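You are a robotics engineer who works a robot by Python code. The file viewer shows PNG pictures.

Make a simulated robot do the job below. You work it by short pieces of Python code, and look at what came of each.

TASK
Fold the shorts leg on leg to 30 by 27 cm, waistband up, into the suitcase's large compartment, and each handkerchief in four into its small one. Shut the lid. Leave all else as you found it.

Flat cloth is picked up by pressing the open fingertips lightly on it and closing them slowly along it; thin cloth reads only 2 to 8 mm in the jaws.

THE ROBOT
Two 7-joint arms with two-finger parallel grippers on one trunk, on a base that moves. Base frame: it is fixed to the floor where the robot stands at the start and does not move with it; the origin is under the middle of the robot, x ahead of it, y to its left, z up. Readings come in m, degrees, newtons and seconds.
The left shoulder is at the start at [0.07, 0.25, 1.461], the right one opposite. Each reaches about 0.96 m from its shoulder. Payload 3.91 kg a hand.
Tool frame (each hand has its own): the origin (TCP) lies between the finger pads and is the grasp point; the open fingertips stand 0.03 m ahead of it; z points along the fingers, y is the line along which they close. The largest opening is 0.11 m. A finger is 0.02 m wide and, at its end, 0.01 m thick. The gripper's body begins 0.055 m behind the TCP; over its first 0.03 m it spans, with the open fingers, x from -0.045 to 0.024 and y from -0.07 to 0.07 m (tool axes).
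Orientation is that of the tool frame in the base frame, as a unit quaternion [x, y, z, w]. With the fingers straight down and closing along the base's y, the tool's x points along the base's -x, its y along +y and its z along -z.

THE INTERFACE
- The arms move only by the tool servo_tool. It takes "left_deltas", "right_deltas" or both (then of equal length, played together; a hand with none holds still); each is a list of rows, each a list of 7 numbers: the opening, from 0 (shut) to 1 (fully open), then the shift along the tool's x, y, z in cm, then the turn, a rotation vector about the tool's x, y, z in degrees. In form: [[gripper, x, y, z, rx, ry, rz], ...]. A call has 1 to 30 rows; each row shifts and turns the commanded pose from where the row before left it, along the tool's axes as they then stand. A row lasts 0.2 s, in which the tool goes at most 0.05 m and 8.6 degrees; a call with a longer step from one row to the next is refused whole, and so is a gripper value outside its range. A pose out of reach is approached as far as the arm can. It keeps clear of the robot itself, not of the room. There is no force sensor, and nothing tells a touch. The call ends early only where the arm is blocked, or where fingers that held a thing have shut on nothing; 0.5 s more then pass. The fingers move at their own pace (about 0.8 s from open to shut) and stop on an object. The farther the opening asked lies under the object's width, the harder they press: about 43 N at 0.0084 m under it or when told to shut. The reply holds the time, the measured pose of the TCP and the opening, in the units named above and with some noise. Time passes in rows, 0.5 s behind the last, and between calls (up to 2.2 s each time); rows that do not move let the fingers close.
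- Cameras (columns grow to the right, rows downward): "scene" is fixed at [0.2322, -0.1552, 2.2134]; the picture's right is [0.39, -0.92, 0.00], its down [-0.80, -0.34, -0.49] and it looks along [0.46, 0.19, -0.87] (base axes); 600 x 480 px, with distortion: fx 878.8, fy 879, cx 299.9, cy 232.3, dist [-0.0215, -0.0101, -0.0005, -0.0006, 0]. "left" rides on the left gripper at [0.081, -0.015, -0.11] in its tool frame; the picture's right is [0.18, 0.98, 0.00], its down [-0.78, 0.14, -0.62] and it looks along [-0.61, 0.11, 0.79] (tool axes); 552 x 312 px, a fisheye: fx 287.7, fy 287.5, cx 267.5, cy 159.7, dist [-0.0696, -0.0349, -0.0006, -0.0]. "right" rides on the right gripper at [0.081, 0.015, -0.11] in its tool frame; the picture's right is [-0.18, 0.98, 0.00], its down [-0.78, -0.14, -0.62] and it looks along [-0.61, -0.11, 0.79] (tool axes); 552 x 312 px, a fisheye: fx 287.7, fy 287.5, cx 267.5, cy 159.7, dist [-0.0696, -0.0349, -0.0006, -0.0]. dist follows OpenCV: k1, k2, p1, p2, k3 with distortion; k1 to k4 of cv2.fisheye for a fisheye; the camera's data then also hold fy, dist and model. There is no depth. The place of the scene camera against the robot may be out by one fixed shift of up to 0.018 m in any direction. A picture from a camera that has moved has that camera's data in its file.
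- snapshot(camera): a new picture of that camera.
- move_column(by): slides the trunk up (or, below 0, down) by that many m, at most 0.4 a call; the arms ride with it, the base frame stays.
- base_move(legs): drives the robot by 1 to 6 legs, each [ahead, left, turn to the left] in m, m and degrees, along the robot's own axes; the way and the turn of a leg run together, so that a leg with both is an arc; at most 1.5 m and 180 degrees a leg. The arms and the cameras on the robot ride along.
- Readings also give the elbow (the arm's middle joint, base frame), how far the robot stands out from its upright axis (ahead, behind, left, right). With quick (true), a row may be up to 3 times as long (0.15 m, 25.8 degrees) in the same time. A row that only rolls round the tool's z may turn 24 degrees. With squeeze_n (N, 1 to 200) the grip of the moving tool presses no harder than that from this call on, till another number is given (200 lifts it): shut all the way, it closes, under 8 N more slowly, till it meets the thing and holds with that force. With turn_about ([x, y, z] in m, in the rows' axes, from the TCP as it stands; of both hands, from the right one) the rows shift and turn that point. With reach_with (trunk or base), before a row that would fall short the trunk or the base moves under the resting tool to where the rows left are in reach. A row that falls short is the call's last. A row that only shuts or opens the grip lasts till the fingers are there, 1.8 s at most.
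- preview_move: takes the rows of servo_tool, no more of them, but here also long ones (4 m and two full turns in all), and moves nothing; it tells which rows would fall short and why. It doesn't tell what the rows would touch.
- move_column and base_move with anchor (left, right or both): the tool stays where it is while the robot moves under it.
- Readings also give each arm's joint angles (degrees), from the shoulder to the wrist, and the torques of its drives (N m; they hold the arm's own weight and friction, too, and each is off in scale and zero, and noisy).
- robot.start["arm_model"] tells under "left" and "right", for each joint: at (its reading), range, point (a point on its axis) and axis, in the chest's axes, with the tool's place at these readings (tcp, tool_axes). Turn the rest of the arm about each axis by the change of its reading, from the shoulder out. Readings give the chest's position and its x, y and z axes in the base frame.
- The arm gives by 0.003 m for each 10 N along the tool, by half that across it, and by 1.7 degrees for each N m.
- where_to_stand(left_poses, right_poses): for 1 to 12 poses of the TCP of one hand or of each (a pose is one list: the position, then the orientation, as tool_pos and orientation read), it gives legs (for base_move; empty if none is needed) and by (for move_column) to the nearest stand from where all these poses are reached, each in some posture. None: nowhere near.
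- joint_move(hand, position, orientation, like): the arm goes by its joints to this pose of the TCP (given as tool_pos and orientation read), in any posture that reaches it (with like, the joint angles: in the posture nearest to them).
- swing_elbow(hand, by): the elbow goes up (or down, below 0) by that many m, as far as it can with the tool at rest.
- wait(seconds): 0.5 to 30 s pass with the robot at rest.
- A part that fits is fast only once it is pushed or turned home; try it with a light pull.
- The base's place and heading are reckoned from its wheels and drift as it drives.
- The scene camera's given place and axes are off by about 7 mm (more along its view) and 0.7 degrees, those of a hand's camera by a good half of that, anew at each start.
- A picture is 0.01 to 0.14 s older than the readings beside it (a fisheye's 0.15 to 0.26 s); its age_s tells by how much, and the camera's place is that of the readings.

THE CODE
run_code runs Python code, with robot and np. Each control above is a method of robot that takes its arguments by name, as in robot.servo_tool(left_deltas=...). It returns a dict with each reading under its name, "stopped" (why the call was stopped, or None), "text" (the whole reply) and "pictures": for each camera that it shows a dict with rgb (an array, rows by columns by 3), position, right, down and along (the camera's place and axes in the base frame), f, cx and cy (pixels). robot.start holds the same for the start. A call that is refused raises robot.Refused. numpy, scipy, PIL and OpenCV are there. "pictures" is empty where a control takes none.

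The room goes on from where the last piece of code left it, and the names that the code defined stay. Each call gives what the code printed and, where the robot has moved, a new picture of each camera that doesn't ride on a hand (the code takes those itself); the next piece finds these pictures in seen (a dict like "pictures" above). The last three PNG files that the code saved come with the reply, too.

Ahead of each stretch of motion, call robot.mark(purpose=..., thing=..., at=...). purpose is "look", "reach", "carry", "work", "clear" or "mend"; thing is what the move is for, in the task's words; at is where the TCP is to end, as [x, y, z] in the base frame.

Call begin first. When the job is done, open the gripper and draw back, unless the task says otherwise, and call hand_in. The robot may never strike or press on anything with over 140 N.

Request:
begin()

```text
The code runs in /workdir/runs/start0.
time_s: 0.0
left_tool_pos: [0.6535, 0.2327, 1.2506]
left_orientation: [0.001, 1.0, 0.001, 0.001]
left_grip_width: 0.11
left_joint angles: [80.9, 40.1, -79.1, 88.8, -97.3, 94.7, -132.3]
left_joint torques: [26.25, -0.1, 8.84, 0.51, 0.12, 0.28, 0.12]
left_elbow: [0.3851, 0.493, 1.4139]
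right_tool_pos: [0.4285, -0.2601, 1.142]
right_orientation: [-0.001, 1.0, 0.001, 0.002]
right_grip_width: 0.11
right_joint angles: [21.3, 42.6, -29.4, 127.9, 53.3, -114.9, 50.6]
right_joint torques: [11.48, 8.51, 5.88, 6.75, -0.06, 0.0, 0.2]
right_elbow: [0.1959, -0.513, 1.1869]
trunk travel left (down, up): [-0.896, 0.044]
robot x, y, heading: [0.0026, 0.0009, 0.2]
stands out: [0.71, 0.29, 0.57, 0.6]
chest position: [0.0054, -0.0001, 1.4606]
chest axes: [[1.0, 0.0, -0.0036], [0.0, 1.0, 0.0001], [0.0036, -0.0001, 1.0]]
at 0 s; pictures: scene
```

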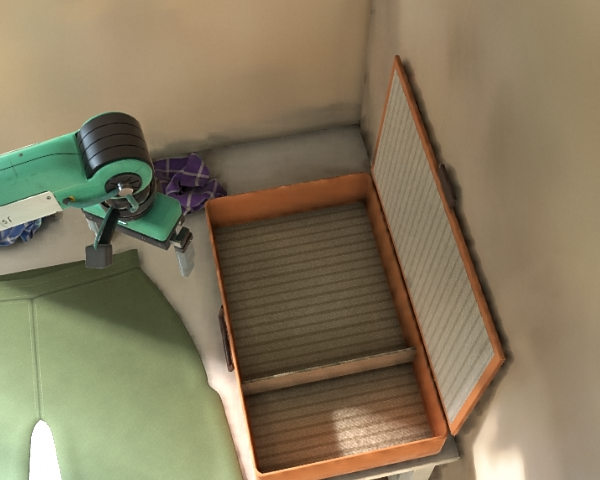

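```python
import cv2, json
from PIL import Image
print(robot.start.keys())
print(robot.start['text'])
print(robot.start['arm_model'])
def save(p,name,s=2):
    im=Image.fromarray(p['rgb']); im=im.resize((im.width*s,im.height*s),Image.LANCZOS); im.save(name)
P={}
for c in ['scene','left','right']:
    r=robot.snapshot(camera=c)
    p=r['pictures'][c]; P[c]=p
    print(c,{k:v for k,v in p.items() if k!='rgb'})
    save(p,c+'0.png')
```

```text
dict_keys(['stopped', 'text', 'time_s', 'left_tool_pos', 'left_orientation', 'left_grip_width', 'left_joint angles', 'left_joint torques', 'left_elbow', 'right_tool_pos', 'right_orientation', 'right_grip_width', 'right_joint angles', 'right_joint torques', 'right_elbow', 'trunk travel left (down, up)', 'robot x, y, heading', 'stands out', 'chest position', 'chest axes', 'pictures', 'arm_model'])
time_s: 0.0
left_tool_pos: [0.6535, 0.2327, 1.2506]
left_orientation: [0.001, 1.0, 0.001, 0.001]
left_grip_width: 0.11
left_joint angles: [80.9, 40.1, -79.1, 88.8, -97.3, 94.7, -132.3]
left_joint torques: [26.25, -0.1, 8.84, 0.51, 0.12, 0.28, 0.12]
left_elbow: [0.3851, 0.493, 1.4139]
right_tool_pos: [0.4285, -0.2601, 1.142]
right_orientation: [-0.001, 1.0, 0.001, 0.002]
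right_grip_width: 0.11
right_joint angles: [21.3, 42.6, -29.4, 127.9, 53.3, -114.9, 50.6]
right_joint torques: [11.48, 8.51, 5.88, 6.75, -0.06, 0.0, 0.2]
right_elbow: [0.1959, -0.513, 1.1869]
trunk travel left (down, up): [-0.896, 0.044]
robot x, y, heading: [0.0026, 0.0009, 0.2]
stands out: [0.71, 0.29, 0.57, 0.6]
chest position: [0.0054, -0.0001, 1.4606]
chest axes: [[1.0, 0.0, -0.0036], [0.0, 1.0, 0.0001], [0.0036, -0.0001, 1.0]]
{'left': {'at': [80.91, 40.08, -79.08, 88.82, -97.34, 94.69, -132.31], 'range': [[-66.0, 170.0], [-23.0, 147.0], [-147.0, 147.0], [2.0, 144.0], [-164.0, 164.0], [-115.0, 115.0], [-172.0, 172.0]], 'point': [[0.0647, 0.1746, 0.0006], [0.0647, 0.2502, 0.0005], [0.1554, 0.3274, -0.0136], [0.3802, 0.4927, -0.0449], [0.4743, 0.4185, -0.037], [0.6427, 0.2328, -0.015], [0.6432, 0.2329, -0.07]], 'axis': [[0.0, -1.0, 0.0001], [0.1543, 0.0001, 0.988], [-0.756, -0.6438, 0.1182], [-0.031, -0.1451, -0.9889], [-0.6693, 0.7378, -0.0873], [0.7402, 0.6723, 0.0073], [-0.0091, -0.0008, 1.0]], 'slides': [False, False, False, False, False, False, False], 'tcp': [0.6444, 0.233, -0.205], 'tool_axes': [[-1.0, 0.0011, -0.0091], [0.0011, 1.0, 0.0008], [0.0091, 0.0008, -1.0]]}, 'right': {'at': [21.33, 42.59, -29.39, 127.86, 53.3, -114.9, 50.59], 'range': [[-66.0, 170.0], [-23.0, 147.0], [-147.0, 147.0], [2.0, 144.0], [-164.0, 164.0], [-115.0, 115.0], [-172.0, 172.0]], 'point': [[0.0647, -0.1742, 0.0006], [0.0647, -0.2498, 0.0006], [0.0972, -0.3311, -0.0816], [0.1915, -0.5133, -0.2731], [0.2747, -0.4366, -0.233], [0.4182, -0.2603, -0.1251], [0.4188, -0.2602, -0.1801]], 'axis': [[0.0, -1.0, 0.0001], [-0.9302, 0.0, -0.3671], [0.2703, -0.6768, -0.6848], [0.24, -0.6414, 0.7287], [0.5702, 0.7006, 0.4289], [0.7734, -0.6339, 0.0075], [0.0113, 0.002, -0.9999]], 'slides': [False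, False, False, False, False, False, False], 'tcp': [0.4203, -0.2599, -0.3151], 'tool_axes': [[-0.9999, -0.0012, -0.0113], [-0.0013, 1.0, 0.002], [0.0113, 0.002, -0.9999]]}}
scene {'position': array([ 0.2322, -0.1552,  2.2134]), 'right': array([ 0.3902, -0.9207,  0.    ]), 'down': array([-0.8003, -0.3392, -0.4945]), 'along': array([ 0.4553,  0.193 , -0.8692]), 'f': 878.8, 'cx': 299.9, 'cy': 232.3, 'fy': 879.0, 'dist': array([-0.0215, -0.0101, -0.0005, -0.0006,  0.    ]), 'model': 'radial', 'age_s': 0.068}
left {'position': array([0.5724, 0.2192, 1.3608]), 'right': array([-1.765e-01,  9.843e-01,  9.000e-04]), 'down': array([0.775 , 0.1385, 0.6167]), 'along': array([ 0.6069,  0.1095, -0.7872]), 'f': 287.7, 'cx': 267.5, 'cy': 159.7, 'fy': 287.5, 'dist': array([-0.0696, -0.0349, -0.0006, -0.    ]), 'model': 'fisheye', 'age_s': 0.199}
right {'position': array([ 0.3477, -0.2458,  1.253 ]), 'right': array([0.1775, 0.9841, 0.0028]), 'down': array([ 0.7735, -0.1413,  0.6178]), 'along': array([ 0.6084, -0.1075, -0.7864]), 'f': 287.7, 'cx': 267.5, 'cy': 159.7, 'fy': 287.5, 'dist': array([-0.0696, -0.0349, -0.0006, -0.    ]), 'model': 'fisheye', 'age_s': 0.169}
at 0 s; pictures: scene0.png, left0.png, right0.png
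```

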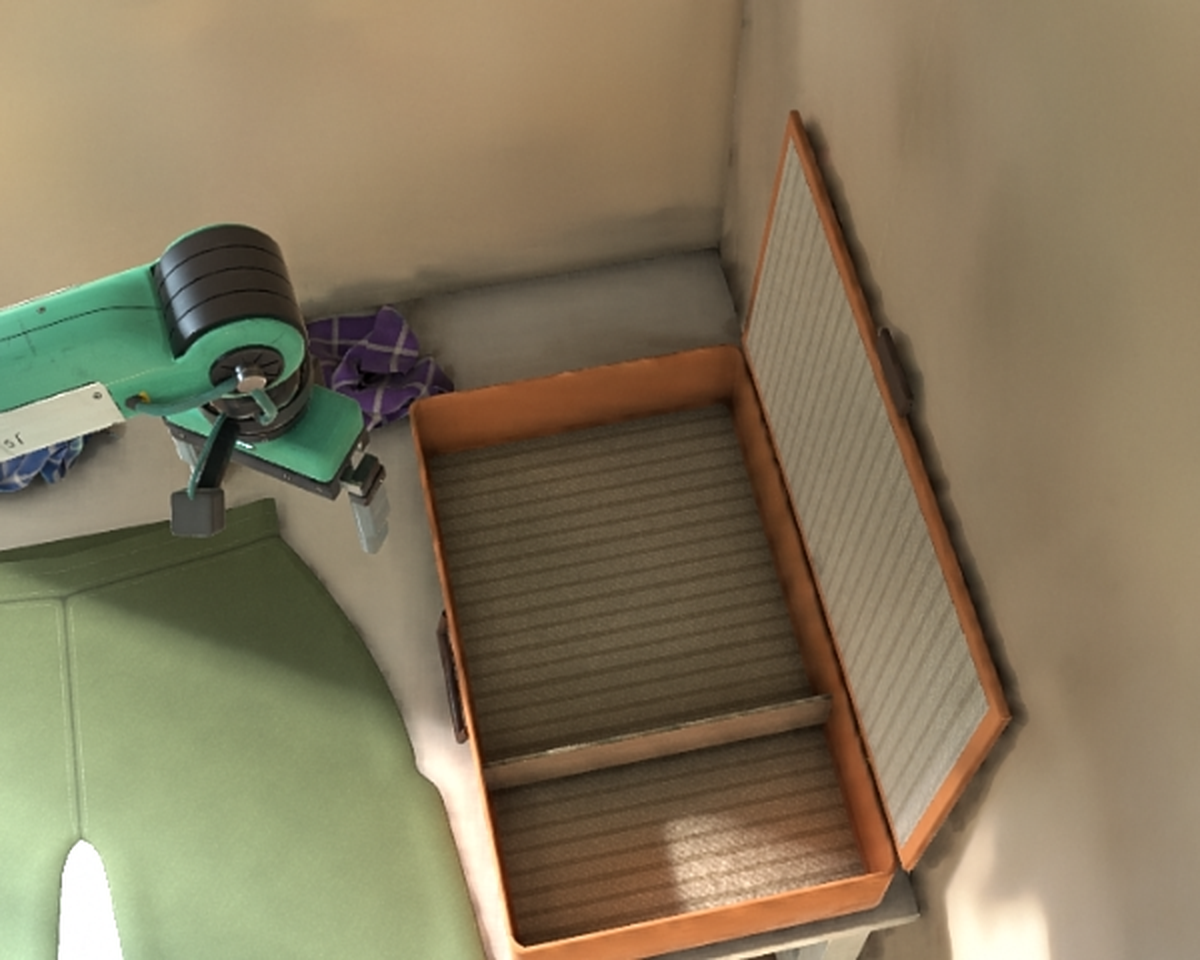

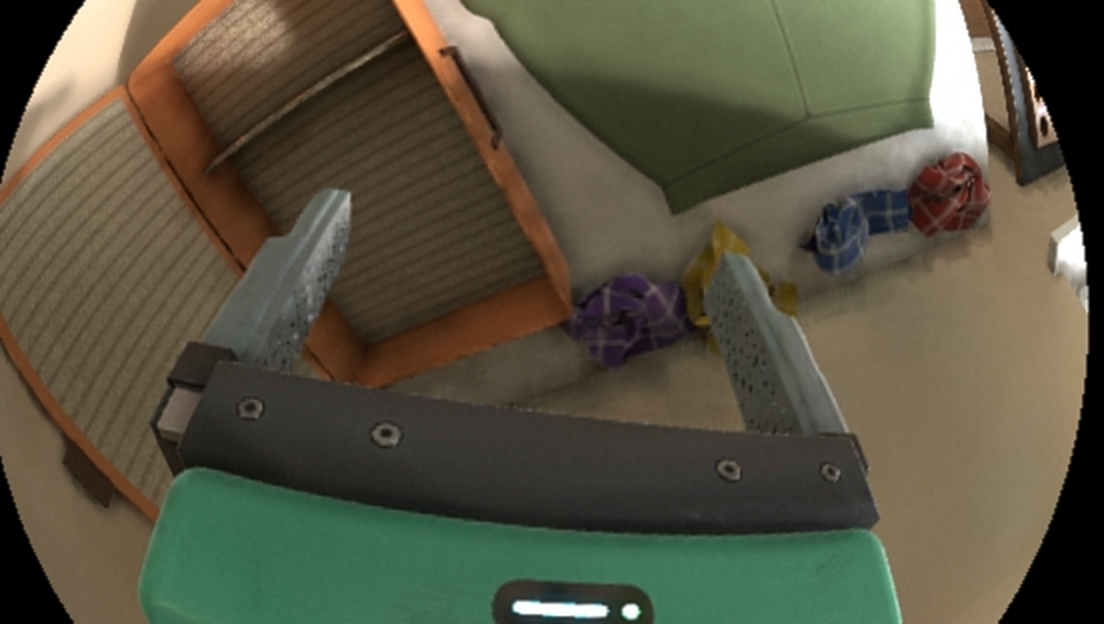

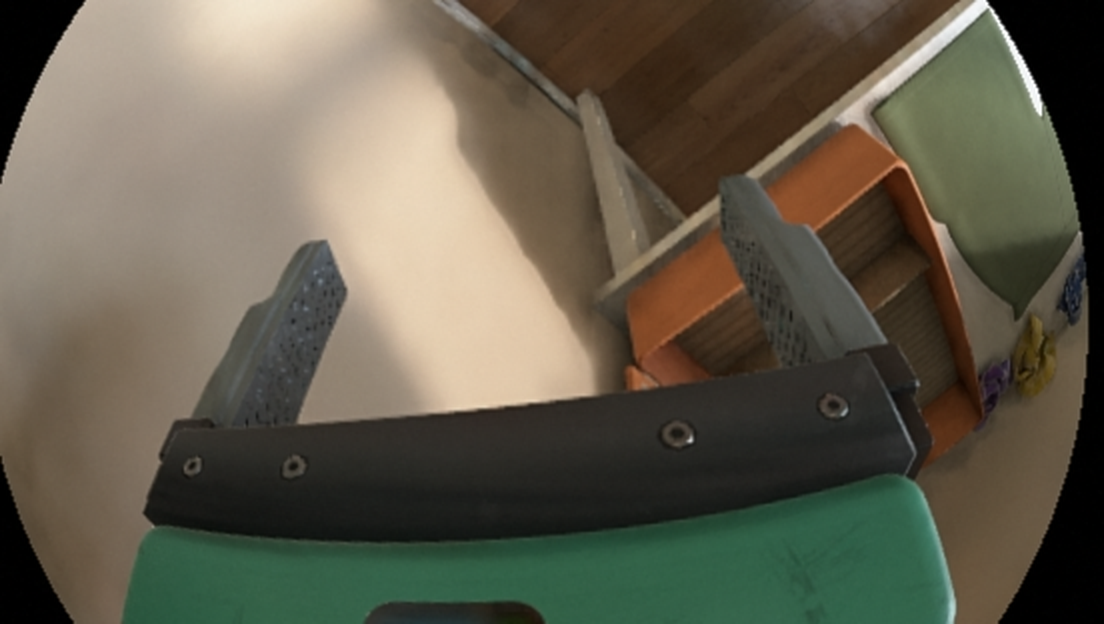

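```python
from scipy.spatial.transform import Rotation as Rot
def ray(p,uv):
    uv=np.array(uv,float).reshape(-1,1,2)
    K=np.array([[p['f'],0,p['cx']],[0,p['fy'],p['cy']],[0,0,1]])
    if p['model']=='fisheye':
        # own inversion
        x=(uv[:,0,0]-p['cx'])/p['f']; y=(uv[:,0,1]-p['cy'])/p['fy']
        td=np.hypot(x,y); k=p['dist']; t=td.copy()
        for i in range(30):
            fv=t*(1+k[0]*t**2+k[1]*t**4+k[2]*t**6+k[3]*t**8)-td
            d=1+3*k[0]*t**2+5*k[1]*t**4+7*k[2]*t**6+9*k[3]*t**8
            t=np.clip(t-fv/np.maximum(d,0.05),0,1.5)
        s=np.sin(t)/np.maximum(td,1e-9)
        d=np.stack([x*s,y*s,np.cos(t)],1)
    else:
        n=cv2.undistortPoints(uv,K,np.array(p['dist'])).reshape(-1,2)
        d=np.c_[n,np.ones(len(n))]
    R=np.stack([p['right'],p['down'],p['along']],1)
    d=d@R.T
    return d/np.linalg.norm(d,axis=1,keepdims=True)
def onz(p,uv,z):
    d=ray(p,uv); o=np.array(p['position'])
    return o+d*((z-o[2])/d[:,2])[:,None]
def proj(p,X):
    X=np.array(X,float).reshape(-1,3)
    R=np.stack([p['right'],p['down'],p['along']],1)
    c=(X-p['position'])@R
    k=p['dist']
    if p['model']=='fisheye':
        r=np.hypot(c[:,0],c[:,1]); t=np.arctan2(r,c[:,2])
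        td=t*(1+k[0]*t**2+k[1]*t**4+k[2]*t**6+k[3]*t**8)
        td=np.where(t>1.35,1e3,td)
        s=td/np.maximum(r,1e-9)
        return np.stack([p['cx']+p['f']*c[:,0]*s,p['cy']+p['fy']*c[:,1]*s],1)
    x=c[:,0]/c[:,2]; y=c[:,1]/c[:,2]; r2=x*x+y*y
    g=1+k[0]*r2+k[1]*r2**2+k[4]*r2**3
    xd=x*g+2*k[2]*x*y+k[3]*(r2+2*x*x); yd=y*g+k[2]*(r2+2*y*y)+2*k[3]*x*y
    return np.stack([p['cx']+p['f']*xd,p['cy']+p['fy']*yd],1)
def tri(obs):
    A=np.zeros((3,3));b=np.zeros(3);ds=[]
    for p,uv in obs:
        d=ray(p,uv)[0];M=np.eye(3)-np.outer(d,d);A+=M;b+=M@p['position']
    X=np.linalg.solve(A,b)
    return X.round(4),[ (proj(p,X)[0]-uv).round(1) for p,uv in obs]
S,L,R_=P['scene'],P['left'],P['right']
h=lambda *a:(np.array(a)/2-0.25)
print('waist corner R',tri([(S,h(274,498)),(L,h(673,213)),(R_,h(1017,320))]))
print('waist corner R',tri([(S,h(274,498)),(L,h(673,213))]))
print('seam',tri([(S,h(66,598)),(L,h(808,116))]))
print('case rim back-left',tri([(S,h(413,403)),(L,h(571,318))]))
print('case rim front-left',tri([(S,h(520,950)),(R_,h(900,162))]))
print('case rim front-right',tri([(S,h(893,872)),(R_,h(636,362)),(L,h(130,84))]))
print('table corner front right',tri([(S,h(918,914)),(R_,h(597,293))]))
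print('floor inside back right',tri([(S,h(731,401)),(L,h(366,345))]))
def crop(p,box,name,s=5):
    im=Image.fromarray(p['rgb']).crop(box); im.resize((im.width*s,im.height*s),Image.BICUBIC).save(name)
crop(L,(270,50,520,200),'a.png',5)
crop(S,(0,130,260,300),'b.png',5)
```

```text
waist corner R (array([0.8239, 0.418 , 0.8067]), [array([ 0.4, -1.3]), array([-0.4, -0.6]), array([ 0.2, -0.4])])
waist corner R (array([0.8146, 0.4109, 0.8263]), [array([-0.3, -1. ]), array([-0.4, -0.8])])
seam (array([0.678 , 0.5683, 0.7519]), [array([-0.5, -0.9]), array([-0.5, -0.6])])
case rim back-left (array([0.9165, 0.3156, 0.8994]), [array([-1. , -1.7]), array([-1.1, -1.3])])
case rim front-left (array([0.5224, 0.0305, 0.8808]), [array([ 1.9, -1.9]), array([ 0.6, -2.1])])
case rim front-right (array([ 0.7022, -0.2117,  0.8669]), [array([ 3.9, -6.2]), array([ 2.2, -4.1]), array([-0.8, -1.9])])
table corner front right (array([ 0.6973, -0.2431,  0.771 ]), [array([-0.2, -0. ]), array([-0.1,  0. ])])
floor inside back right (array([1.0987, 0.0769, 0.7824]), [array([-0.4, -1.7]), array([-0.5, -1.1])])
at 0 s; pictures: a.png, b.png
```

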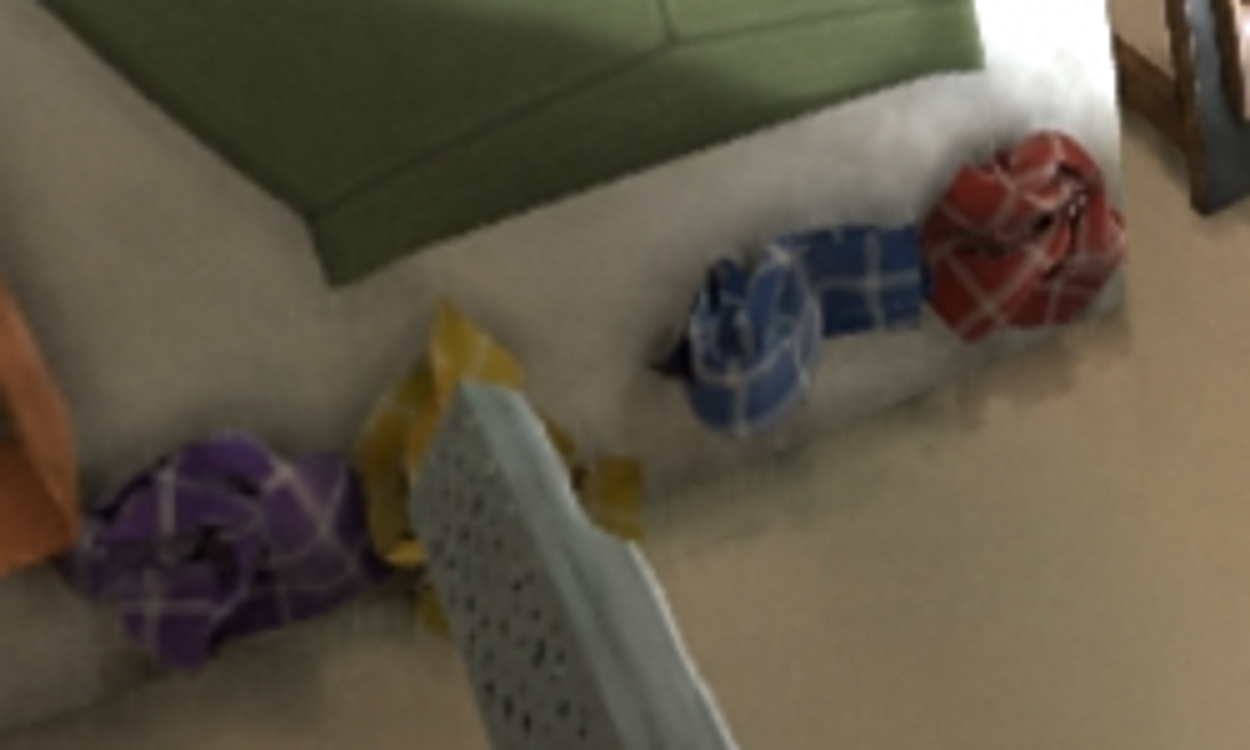

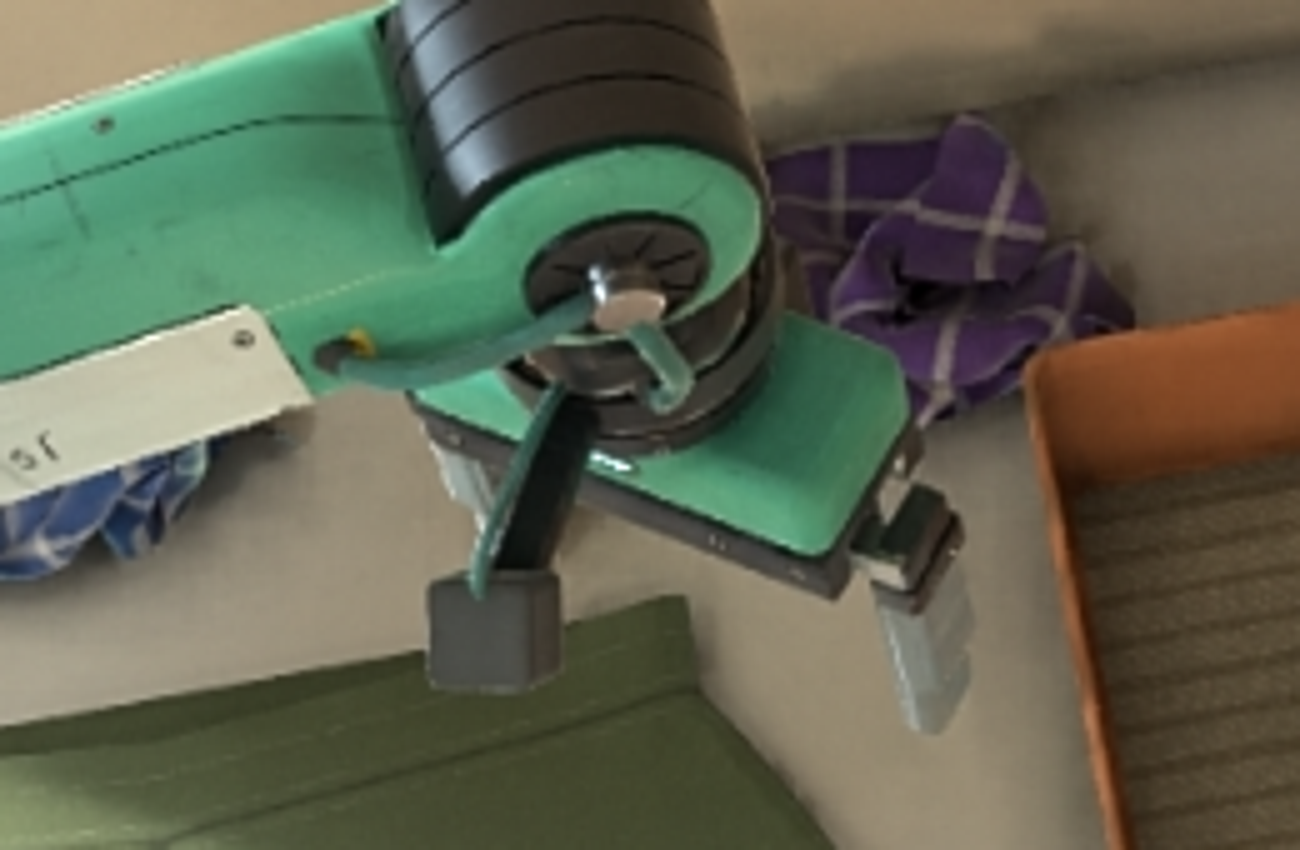

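```python
def ortho(p,z,x0,x1,y0,y1,res=0.001,F=None,grid=0.1):
    # picture: up = +x(F), left = +y(F)
    xs=np.arange(x1,x0,-res); ys=np.arange(y1,y0,-res)
    X,Y=np.meshgrid(xs,ys,indexing='ij')
    Q=np.stack([X.ravel(),Y.ravel(),np.full(X.size,z)],1)
    if F is not None: Q=F(Q)
    uv=proj(p,Q).reshape(X.shape+(2,)).astype(np.float32)
    im=cv2.remap(p['rgb'],uv[...,0],uv[...,1],cv2.INTER_CUBIC)
    im=np.ascontiguousarray(im)
    if grid:
        ov=im.copy()
        for gx in np.arange(np.ceil(x0/grid)*grid,x1,grid):
            r=int(round((x1-gx)/res)); cv2.line(ov,(0,r),(im.shape[1],r),(0,255,255),1)
        for gy in np.arange(np.ceil(y0/grid)*grid,y1,grid):
            c=int(round((y1-gy)/res)); cv2.line(ov,(c,0),(c,im.shape[0]),(0,255,255),1)
        im=cv2.addWeighted(im,0.72,ov,0.28,0)
        for gx in np.arange(np.ceil(x0/grid)*grid,x1,grid):
            r=int(round((x1-gx)/res)); cv2.putText(im,'%.2f'%gx,(2,r-2),0,0.45,(255,255,0),1)
        for gy in np.arange(np.ceil(y0/grid)*grid,y1,grid):
            c=int(round((y1-gy)/res)); cv2.putText(im,'%.2f'%gy,(c+2,12),0,0.45,(255,255,0),1)
    return im
for n,p in [('a',S),('b',L),('c',R_)]:
    Image.fromarray(ortho(p,0.772,0.0,1.4,-0.4,1.3,0.0015)).save(n+'.png')
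```

```text
at 0 s; pictures: a.png, b.png, c.png
```

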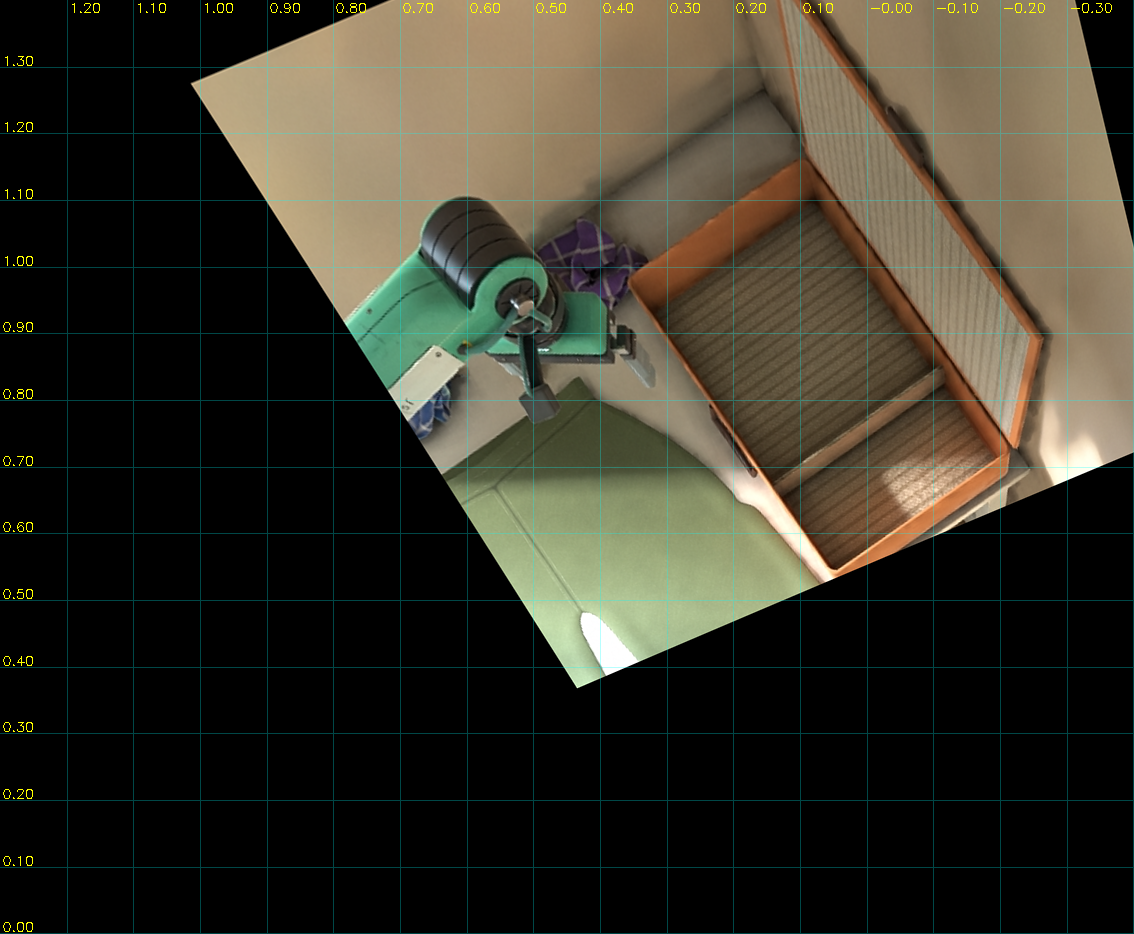

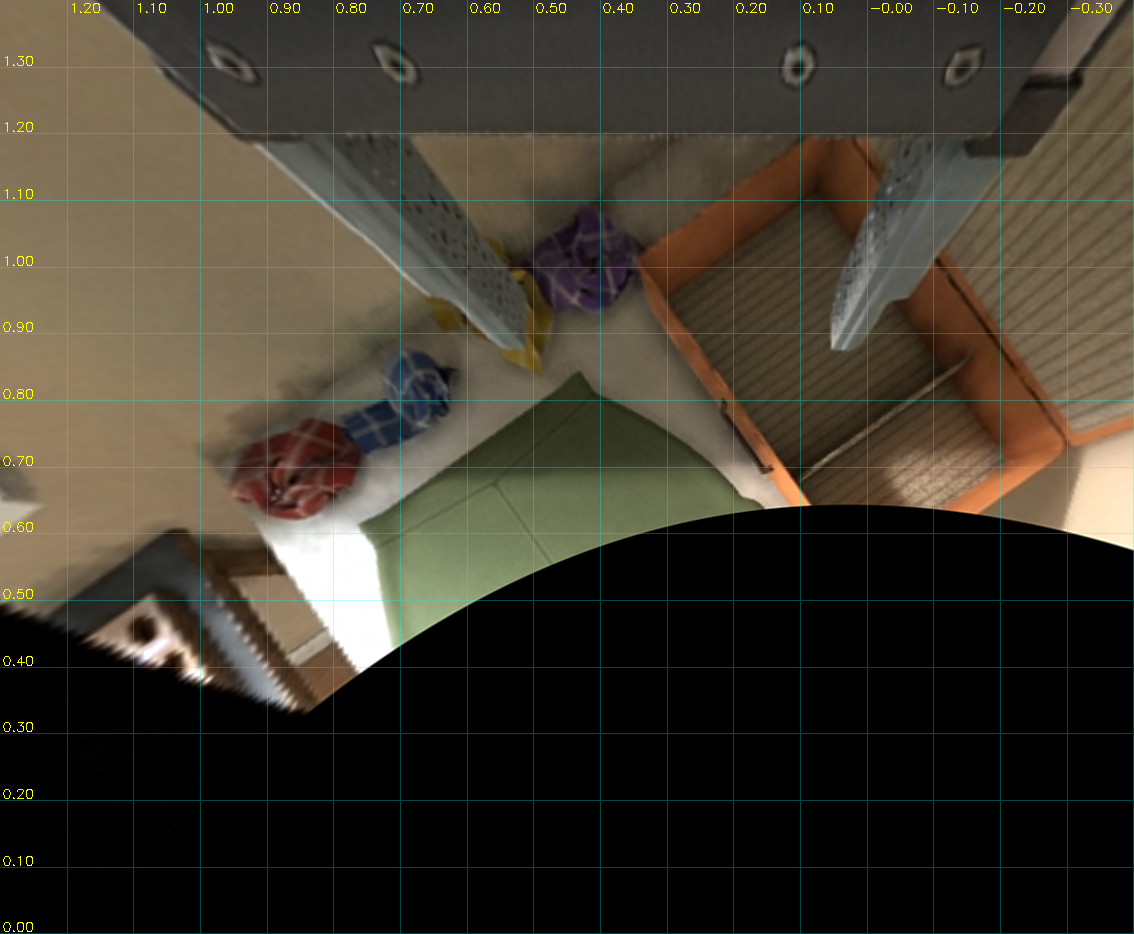

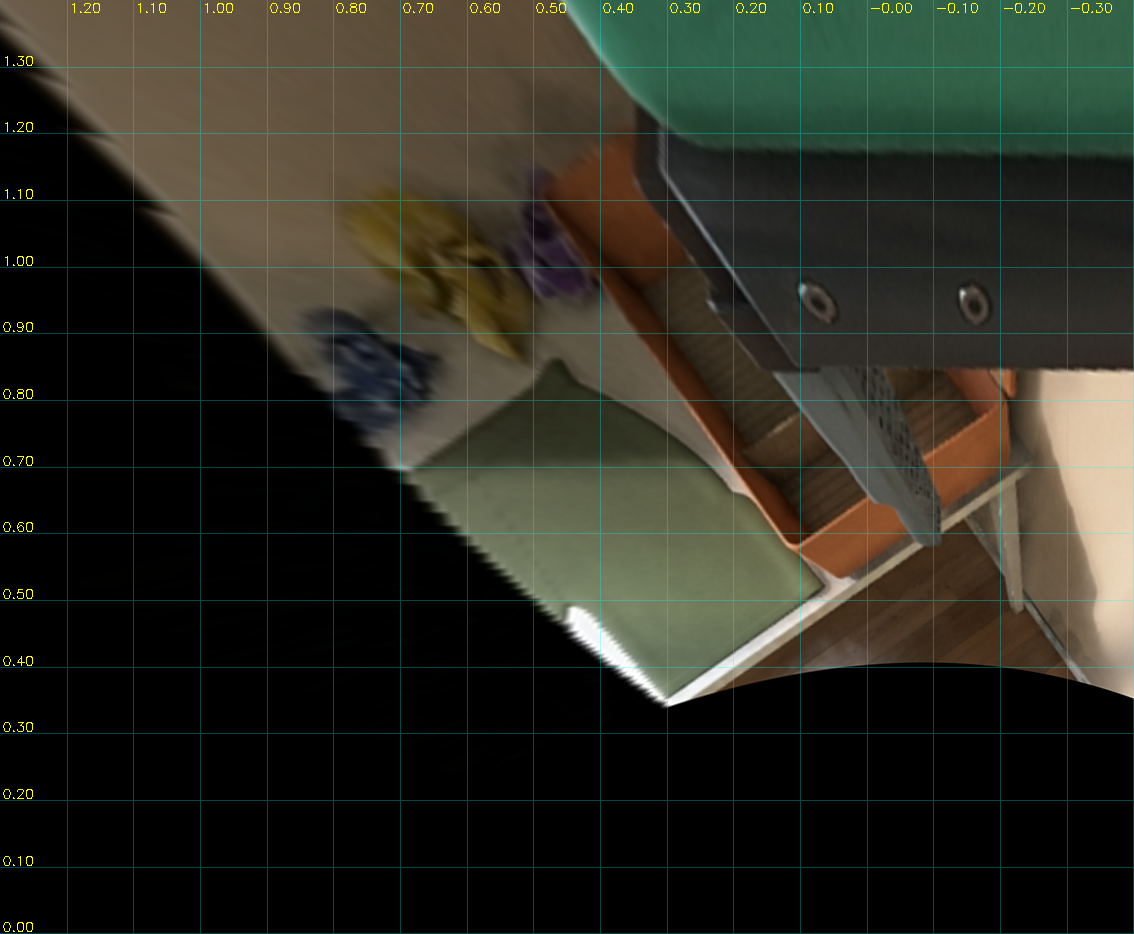

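```python
TH=np.radians(34.7); O=np.array([0.697,-0.243,0]); ZT=0.772
RT=Rot.from_euler('z',TH).as_matrix()
def T2B(Q): return np.array(Q,float)@RT.T+O
def B2T(Q): return (np.array(Q,float)-O)@RT
def om(p,name,z=None,box=(-0.1,0.8,-0.1,1.1),res=0.001,grid=0.1):
    im=ortho(p,ZT if z is None else z,*box,res,T2B,grid); Image.fromarray(im).save(name); return im
om(S,'a.png');om(L,'b.png');om(S,'c.png',z=0.875)
print(B2T([0,0,0]))
```

```text
[-0.43469947  0.59656883  0.        ]
at 0 s; pictures: a.png, b.png, c.png
```

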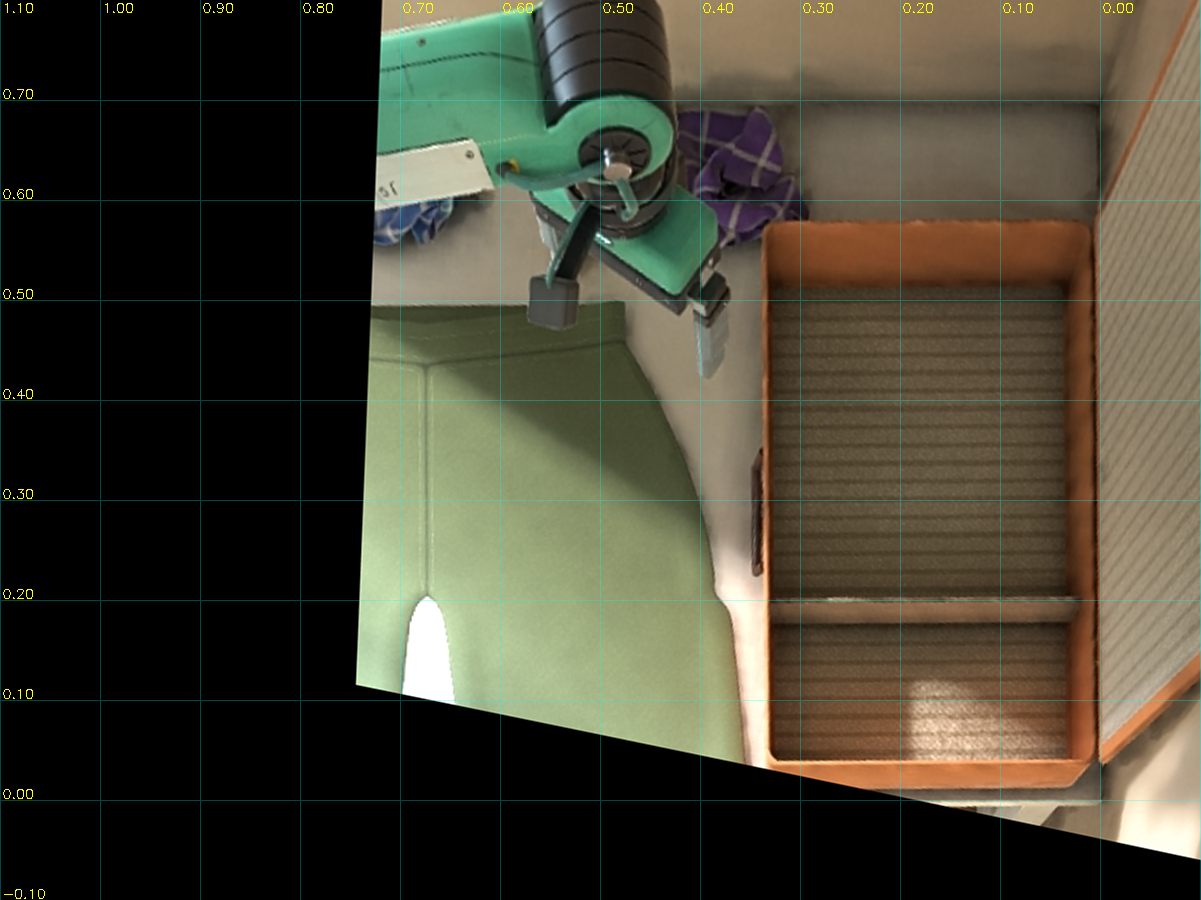

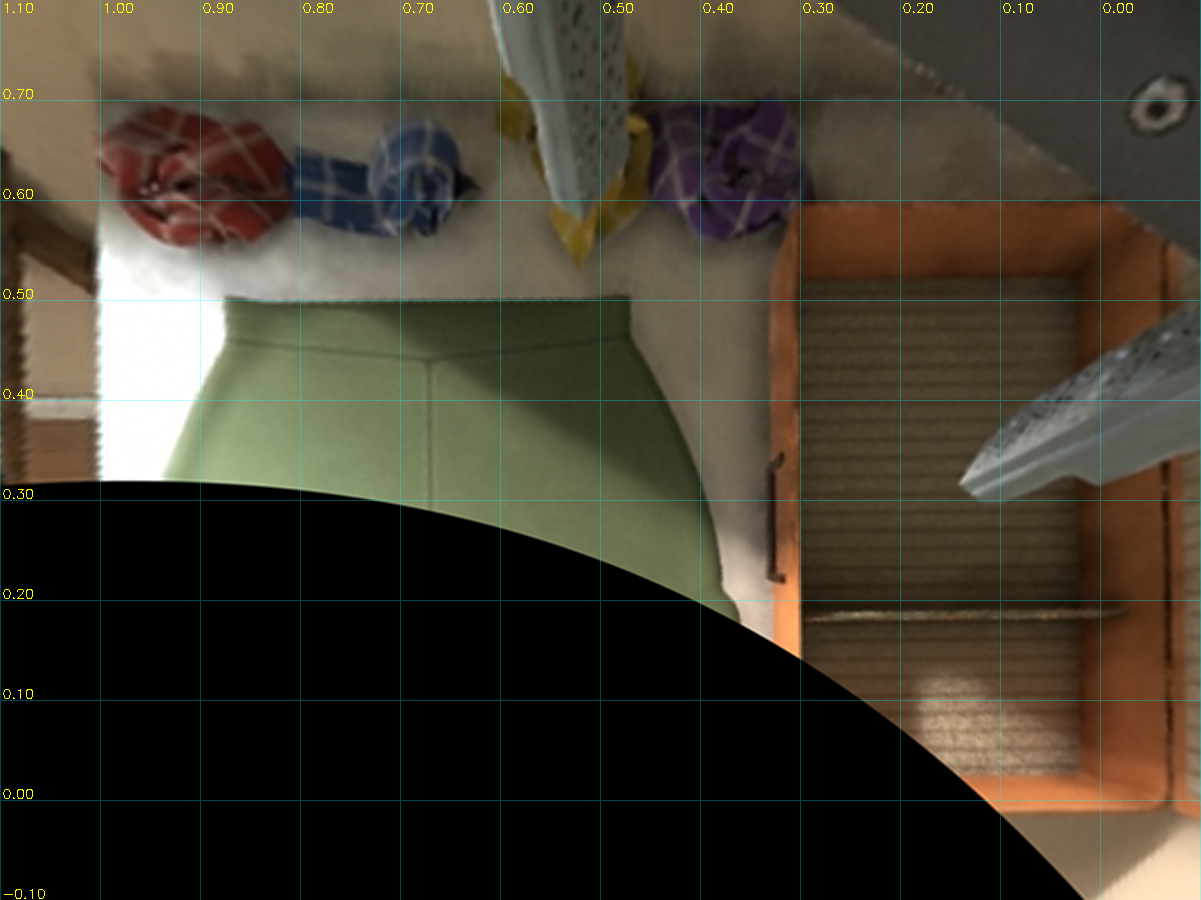

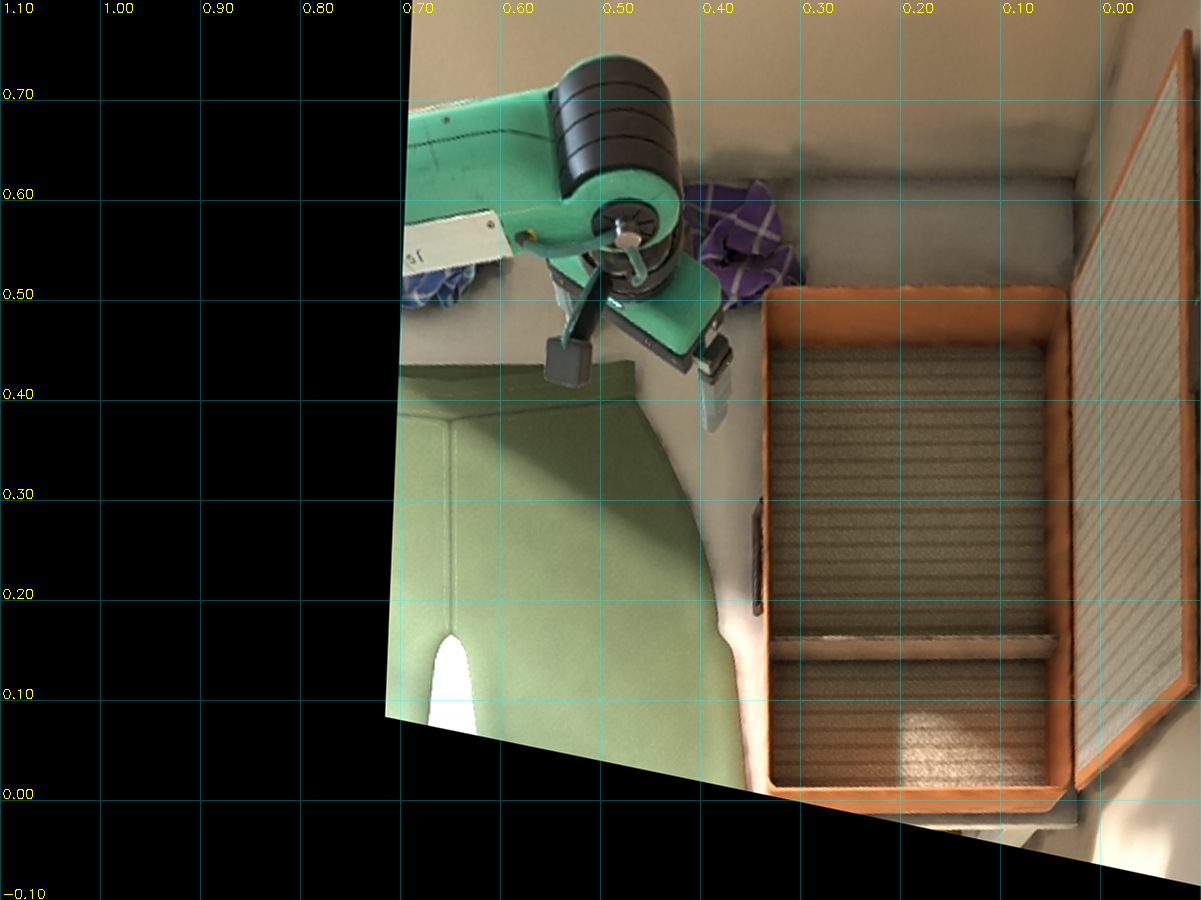

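```python
def ori(yaw=0,tilt=0,side=0):
    """tool rotation in TABLE frame. yaw 0: camera on the robot side (-u), closing along v. tilt>0: fingers point ahead (away from camera side); side: roll about the heading axis"""
    R0=np.array([[-1,0,0],[0,1,0],[0,0,-1.]])
    return Rot.from_euler('z',yaw,degrees=True).as_matrix()@Rot.from_euler('x',side,degrees=True).as_matrix()@Rot.from_euler('y',-tilt,degrees=True).as_matrix()@R0
def pose(p,Rm): return list(map(float,T2B(p)))+list(map(float,Rot.from_matrix(RT@Rm).as_quat()))
z=ZT+0.03
def wts(l=None,r=None):
    kw={}
    if l: kw['left_poses']=l
    if r: kw['right_poses']=r
    res=robot.where_to_stand(**kw)
    print(res['text'])
    return res
r=wts([pose([0.48,0.86,z],ori()),pose([0.48,0.49,z],ori())],[pose([0.04,0.97,z],ori()),pose([0.04,0.37,z],ori())])
print(r)
r=wts([pose([0.62,0.9,z],ori())])
r=wts([pose([0.62,0.7,z],ori())],[pose([0.62,0.38,z],ori())])
r=wts([pose([0.68,0.9,z],ori())],[pose([0.68,0.38,z],ori())])
r=wts([pose([0.9,0.9,z],ori())],[pose([0.9,0.38,z],ori())])
```

```text
legs: [[0.225, 0.15, 0.0], [0.0, 0.0, -60.0]]
by: -0.4
{'stopped': None, 'text': 'legs: [[0.225, 0.15, 0.0], [0.0, 0.0, -60.0]]\nby: -0.4', 'legs': [[0.225, 0.15, 0.0], [0.0, 0.0, -60.0]], 'by': -0.4, 'pictures': {}}
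legs: [[0.3, 0.225, 0.0]]
by: -0.1
legs: [[0.375, 0.225, 0.0], [0.0, 0.0, 30.0]]
by: -0.3
legs: [[0.375, 0.225, 0.0], [0.0, 0.0, 30.0]]
by: -0.4
legs: None
by: None
at 0 s; pictures: scene
```

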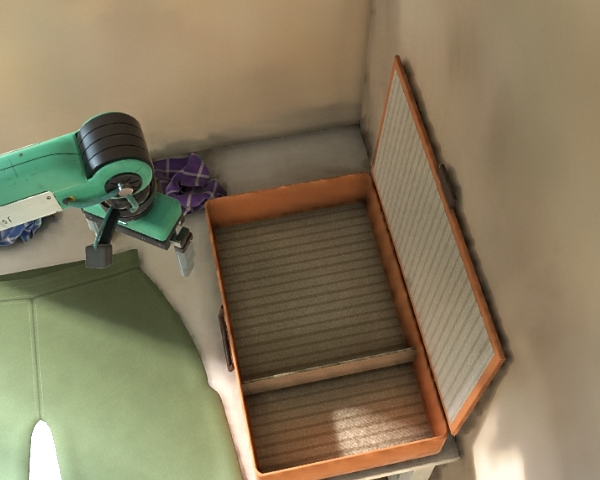

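```python
from scipy.interpolate import PchipInterpolator
from scipy.spatial.transform import Slerp
np.set_printoptions(precision=4,suppress=True)
last=dict(robot.start)
cmd={}
def meas(hd,r=None):
    r=r or last
    return np.array(r[hd+'_tool_pos'],float),Rot.from_quat(r[hd+'_orientation']).as_matrix()
def sync(hds=('left','right')):
    for hd in hds:
        p,Rm=meas(hd); g=cmd[hd][2] if hd in cmd else 1.0
        cmd[hd]=[p,Rm,g]
sync()
def cur(hd):
    p,Rm,g=cmd[hd]; return B2T(p),RT.T@Rm,g
def angs(Rt):
    M=Rt@np.array([[-1,0,0],[0,1,0],[0,0,-1.]]).T
    a=Rot.from_matrix(M).as_euler('ZXY',degrees=True); return np.array([a[0],-a[2],a[1]]).round(1)
def status(r=None):
    r=r or last
    for hd in ('left','right'):
        p,Rm=meas(hd,r)
        print(hd,'T',B2T(p),'ang',angs(RT.T@Rm),'err mm',((p-cmd[hd][0])@RT*1000).round(1),'grip',r[hd+'_grip_width'],'elbow',B2T(r[hd+'_elbow']).round(2),'q',r[hd+'_joint angles'])
    x,y,hh=r['robot x, y, heading']
    print('base',B2T([x,y,0])[:2],round(hh-np.degrees(TH),1),'chest z',r['chest position'][2],'out',r['stands out'],'t',r['time_s'],'stopped',r['stopped'])
def upd(r):
    global last
    for k,v in r.items():
        if k!='pictures': last[k]=v
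    return r
def plan(keys,v=0.04,w=7.0,nmin=2,ease=True,n=None):
    """keys: {hand:[(p,R,g),...]} in table frame; None keeps the previous. returns rows and final commands"""
    K={}
    for hd,ks in keys.items():
        seq=[cur(hd)]
        for k in ks:
            k=list(k)+[None]*(3-len(k)); pr=seq[-1]
            seq.append((pr[0] if k[0] is None else np.array(k[0],float),pr[1] if k[1] is None else k[1],pr[2] if k[2] is None else k[2]))
        K[hd]=seq
    m=len(next(iter(K.values()))); assert all(len(s)==m for s in K.values())
    dur=np.full(m-1,0.3)
    for s in K.values():
        for i in range(m-1):
            dur[i]=max(dur[i],np.linalg.norm(s[i+1][0]-s[i][0])/v,np.degrees(Rot.from_matrix(s[i][1].T@s[i+1][1]).magnitude())/w)
    t=np.r_[0,np.cumsum(dur)]
    N=n or max(nmin,int(np.ceil(t[-1]+(1.5 if ease else 0))))
    while True:
        x=np.arange(N+1)/N
        if ease and N>3:
            a=min(0.3,2.0/N); vel=np.minimum(1,np.minimum((np.arange(N)+0.5)/N,1-(np.arange(N)+0.5)/N)/a); x=np.r_[0,np.cumsum(vel)]/vel.sum()
        tt=np.clip(x*t[-1],0,t[-1])
        rows={};fin={};ok=True
        for hd,s in K.items():
            ps=np.array([k[0] for k in s])
            pp=PchipInterpolator(t,ps,axis=0)(tt) if m>2 else np.stack([np.interp(tt,t,ps[:,j]) for j in range(3)],1)
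            RR=Slerp(t,Rot.from_matrix(np.array([k[1] for k in s])))(tt).as_matrix()
            gg=np.interp(tt,t,[k[2] for k in s])
            rr=[]
            for i in range(N):
                d=RR[i].T@(pp[i+1]-pp[i]); rv=np.degrees(Rot.from_matrix(RR[i].T@RR[i+1]).as_rotvec())
                if np.linalg.norm(d)>0.0495 or np.linalg.norm(rv)>8.5: ok=False
                rr.append([float(np.clip(gg[i+1],0,1))]+list(map(float,d*100))+list(map(float,rv)))
            rows[hd]=rr; fin[hd]=[(T2B(pp[i+1]),RT@RR[i+1],gg[i+1]) for i in range(N)]
        if ok: return rows,fin
        N+=1
def prev(keys,**kw):
    rows,fin=plan(keys,**kw)
    N=len(next(iter(rows.values())))
    r=robot.preview_move(**{hd+'_deltas':rr[:30] for hd,rr in rows.items()})
    print(N,'rows:',r['text']); return r
def go(left=None,right=None,v=0.04,w=7.0,nmin=2,ease=True,n=None,quiet=False,**kw):
    keys={}
    if left is not None: keys['left']=left
    if right is not None: keys['right']=right
    rows,fin=plan(keys,v,w,nmin,ease,n)
    N=len(next(iter(rows.values())))
    nc=int(np.ceil(N/30)); cuts=np.linspace(0,N,nc+1).round().astype(int)
    for a,b in zip(cuts[:-1],cuts[1:]):
        r=upd(robot.servo_tool(**{hd+'_deltas':rr[a:b] for hd,rr in rows.items()},**kw))
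        for hd in rows: cmd[hd]=list(fin[hd][b-1])
        if r['stopped']:
            print('STOPPED',r['text']); sync(list(rows)); break
    if not quiet: status()
    return r
def snap(c):
    r=robot.snapshot(camera=c); upd(r); return r['pictures'][c]
def mark(pu,th,at): robot.mark(purpose=pu,thing=th,at=list(map(float,T2B(at))))
status()
tgt=B2T([0.40,-0.02,1.13]); print(tgt)
k={'right':[(tgt,ori(60,0),0.6)]}
prev(k)
mark('look','floor and table legs beside the shorts',tgt)
go(**k)
R1=snap('right'); save(R1,'a.png')
```

```text
left T [0.235  0.4159 1.2506] ang [-34.8   0.1   0.1] err mm [0. 0. 0.] grip 0.11 elbow [0.16 0.78 1.41] q [80.9, 40.1, -79.1, 88.8, -97.3, 94.7, -132.3]
right T [-0.2305  0.1388  1.142 ] ang [-34.6   0.2   0.1] err mm [0. 0. 0.] grip 0.11 elbow [-0.57  0.06  1.19] q [21.3, 42.6, -29.4, 127.9, 53.3, -114.9, 50.6]
base [-0.432   0.5958] -34.5 chest z 1.4606 out [0.71, 0.29, 0.57, 0.6] t 0.0 stopped None
[-0.1172  0.3524  1.13  ]
16 rows: every row is in reach
STOPPED time_s: 1.1
left_tool_pos: [0.654, 0.2333, 1.2503]
left_orientation: [0.001, 1.0, 0.001, 0.0]
left_grip_width: 0.11
left_joint angles: [80.9, 40.1, -79.1, 88.7, -97.3, 94.7, -132.4]
left_joint torques: [25.74, 0.85, 9.28, 1.11, 0.16, 0.29, 0.2]
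left_elbow: [0.3851, 0.493, 1.4139]
right_tool_pos: [0.4262, -0.2453, 1.1396]
right_orientation: [-0.048, 0.999, -0.001, 0.001]
right_grip_width: 0.101
right_joint angles: [25.1, 44.2, -35.7, 128.1, 55.0, -112.3, 49.7]
right_joint torques: [12.51, 8.18, 7.06, 6.52, 0.01, 0.0, 0.19]
right_elbow: [0.2102, -0.5199, 1.201]
right joints allow a turn about the tool's z of: [120.0, -230.0]
trunk travel left (down, up): [-0.896, 0.044]
robot x, y, heading: [0.0026, 0.0009, 0.2]
stands out: [0.71, 0.29, 0.57, 0.6]
chest position: [0.0056, 0.0001, 1.4607]
chest axes: [[1.0, 0.0001, -0.0037], [-0.0001, 1.0, 0.0], [0.0037, 0.0, 1.0]]
stopped in row 4 (right hand): the arm was blocked; the commanded pose is now the measured one
left T [0.2358 0.4161 1.2503] ang [-34.8  -0.    0.1] err mm [ 0.8  0.2 -0.3] grip 0.11 elbow [0.16 0.78 1.41] q [80.9, 40.1, -79.1, 88.7, -97.3, 94.7, -132.4]
right T [-0.2239  0.1523  1.1396] ang [-29.2   0.1  -0.1] err mm [0. 0. 0.] grip 0.101 elbow [-0.56  0.05  1.2 ] q [25.1, 44.2, -35.7, 128.1, 55.0, -112.3, 49.7]
base [-0.432   0.5958] -34.5 chest z 1.4607 out [0.71, 0.29, 0.57, 0.6] t 1.1 stopped stopped in row 4 (right hand): the arm was blocked; the commanded pose is now the measured one
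at 1 s; pictures: scene, a.png
```

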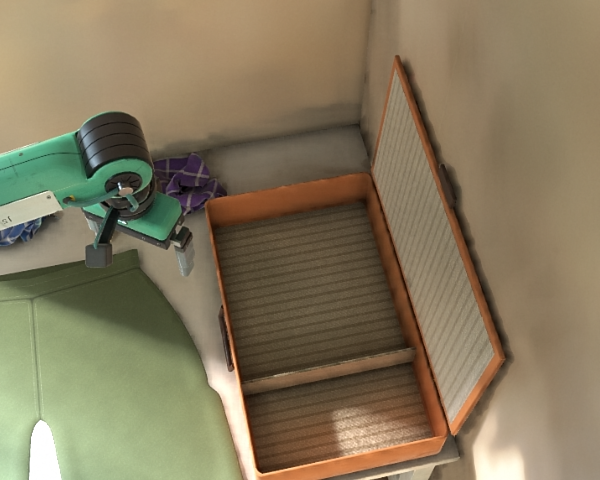

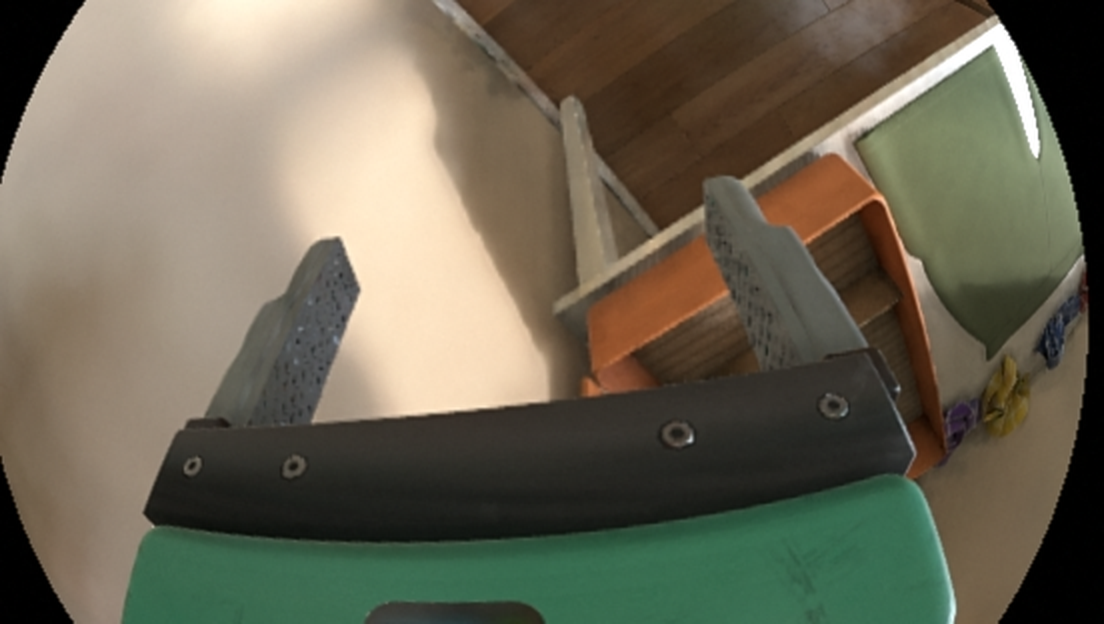

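```python
tgt=[0.10,0.70,1.22]
k={'left':[(tgt,ori(95,-14),0.6)]}
r=prev(k)
if 'every row' in r['text']:
    mark('look','shorts and the floor beside the table',tgt)
    go(**k)
    L1=snap('left'); save(L1,'a.png')
    om(L1,'b.png',box=(-0.3,0.8,0.3,1.4))
    om(L1,'c.png',z=0.0,box=(-1.0,1.0,0.0,2.0),res=0.002)
```

```text
21 rows: every row is in reach
left T [0.0993 0.7007 1.2209] ang [ 94.8 -14.1   0.1] err mm [-0.7  0.7  0.9] grip 0.065 elbow [-0.01  1.1   1.47] q [60.7, 94.7, -72.6, 135.1, -94.4, 66.1, -9.8]
right T [-0.2237  0.1527  1.1399] ang [-29.2   0.2  -0.1] err mm [0.2 0.5 0.3] grip 0.101 elbow [-0.56  0.05  1.2 ] q [25.3, 44.1, -35.8, 127.8, 55.0, -112.3, 49.5]
base [-0.432   0.5958] -34.5 chest z 1.4605 out [0.48, 0.29, 0.72, 0.6] t 6.6 stopped None
at 7 s; pictures: scene, a.png, b.png, c.png
```

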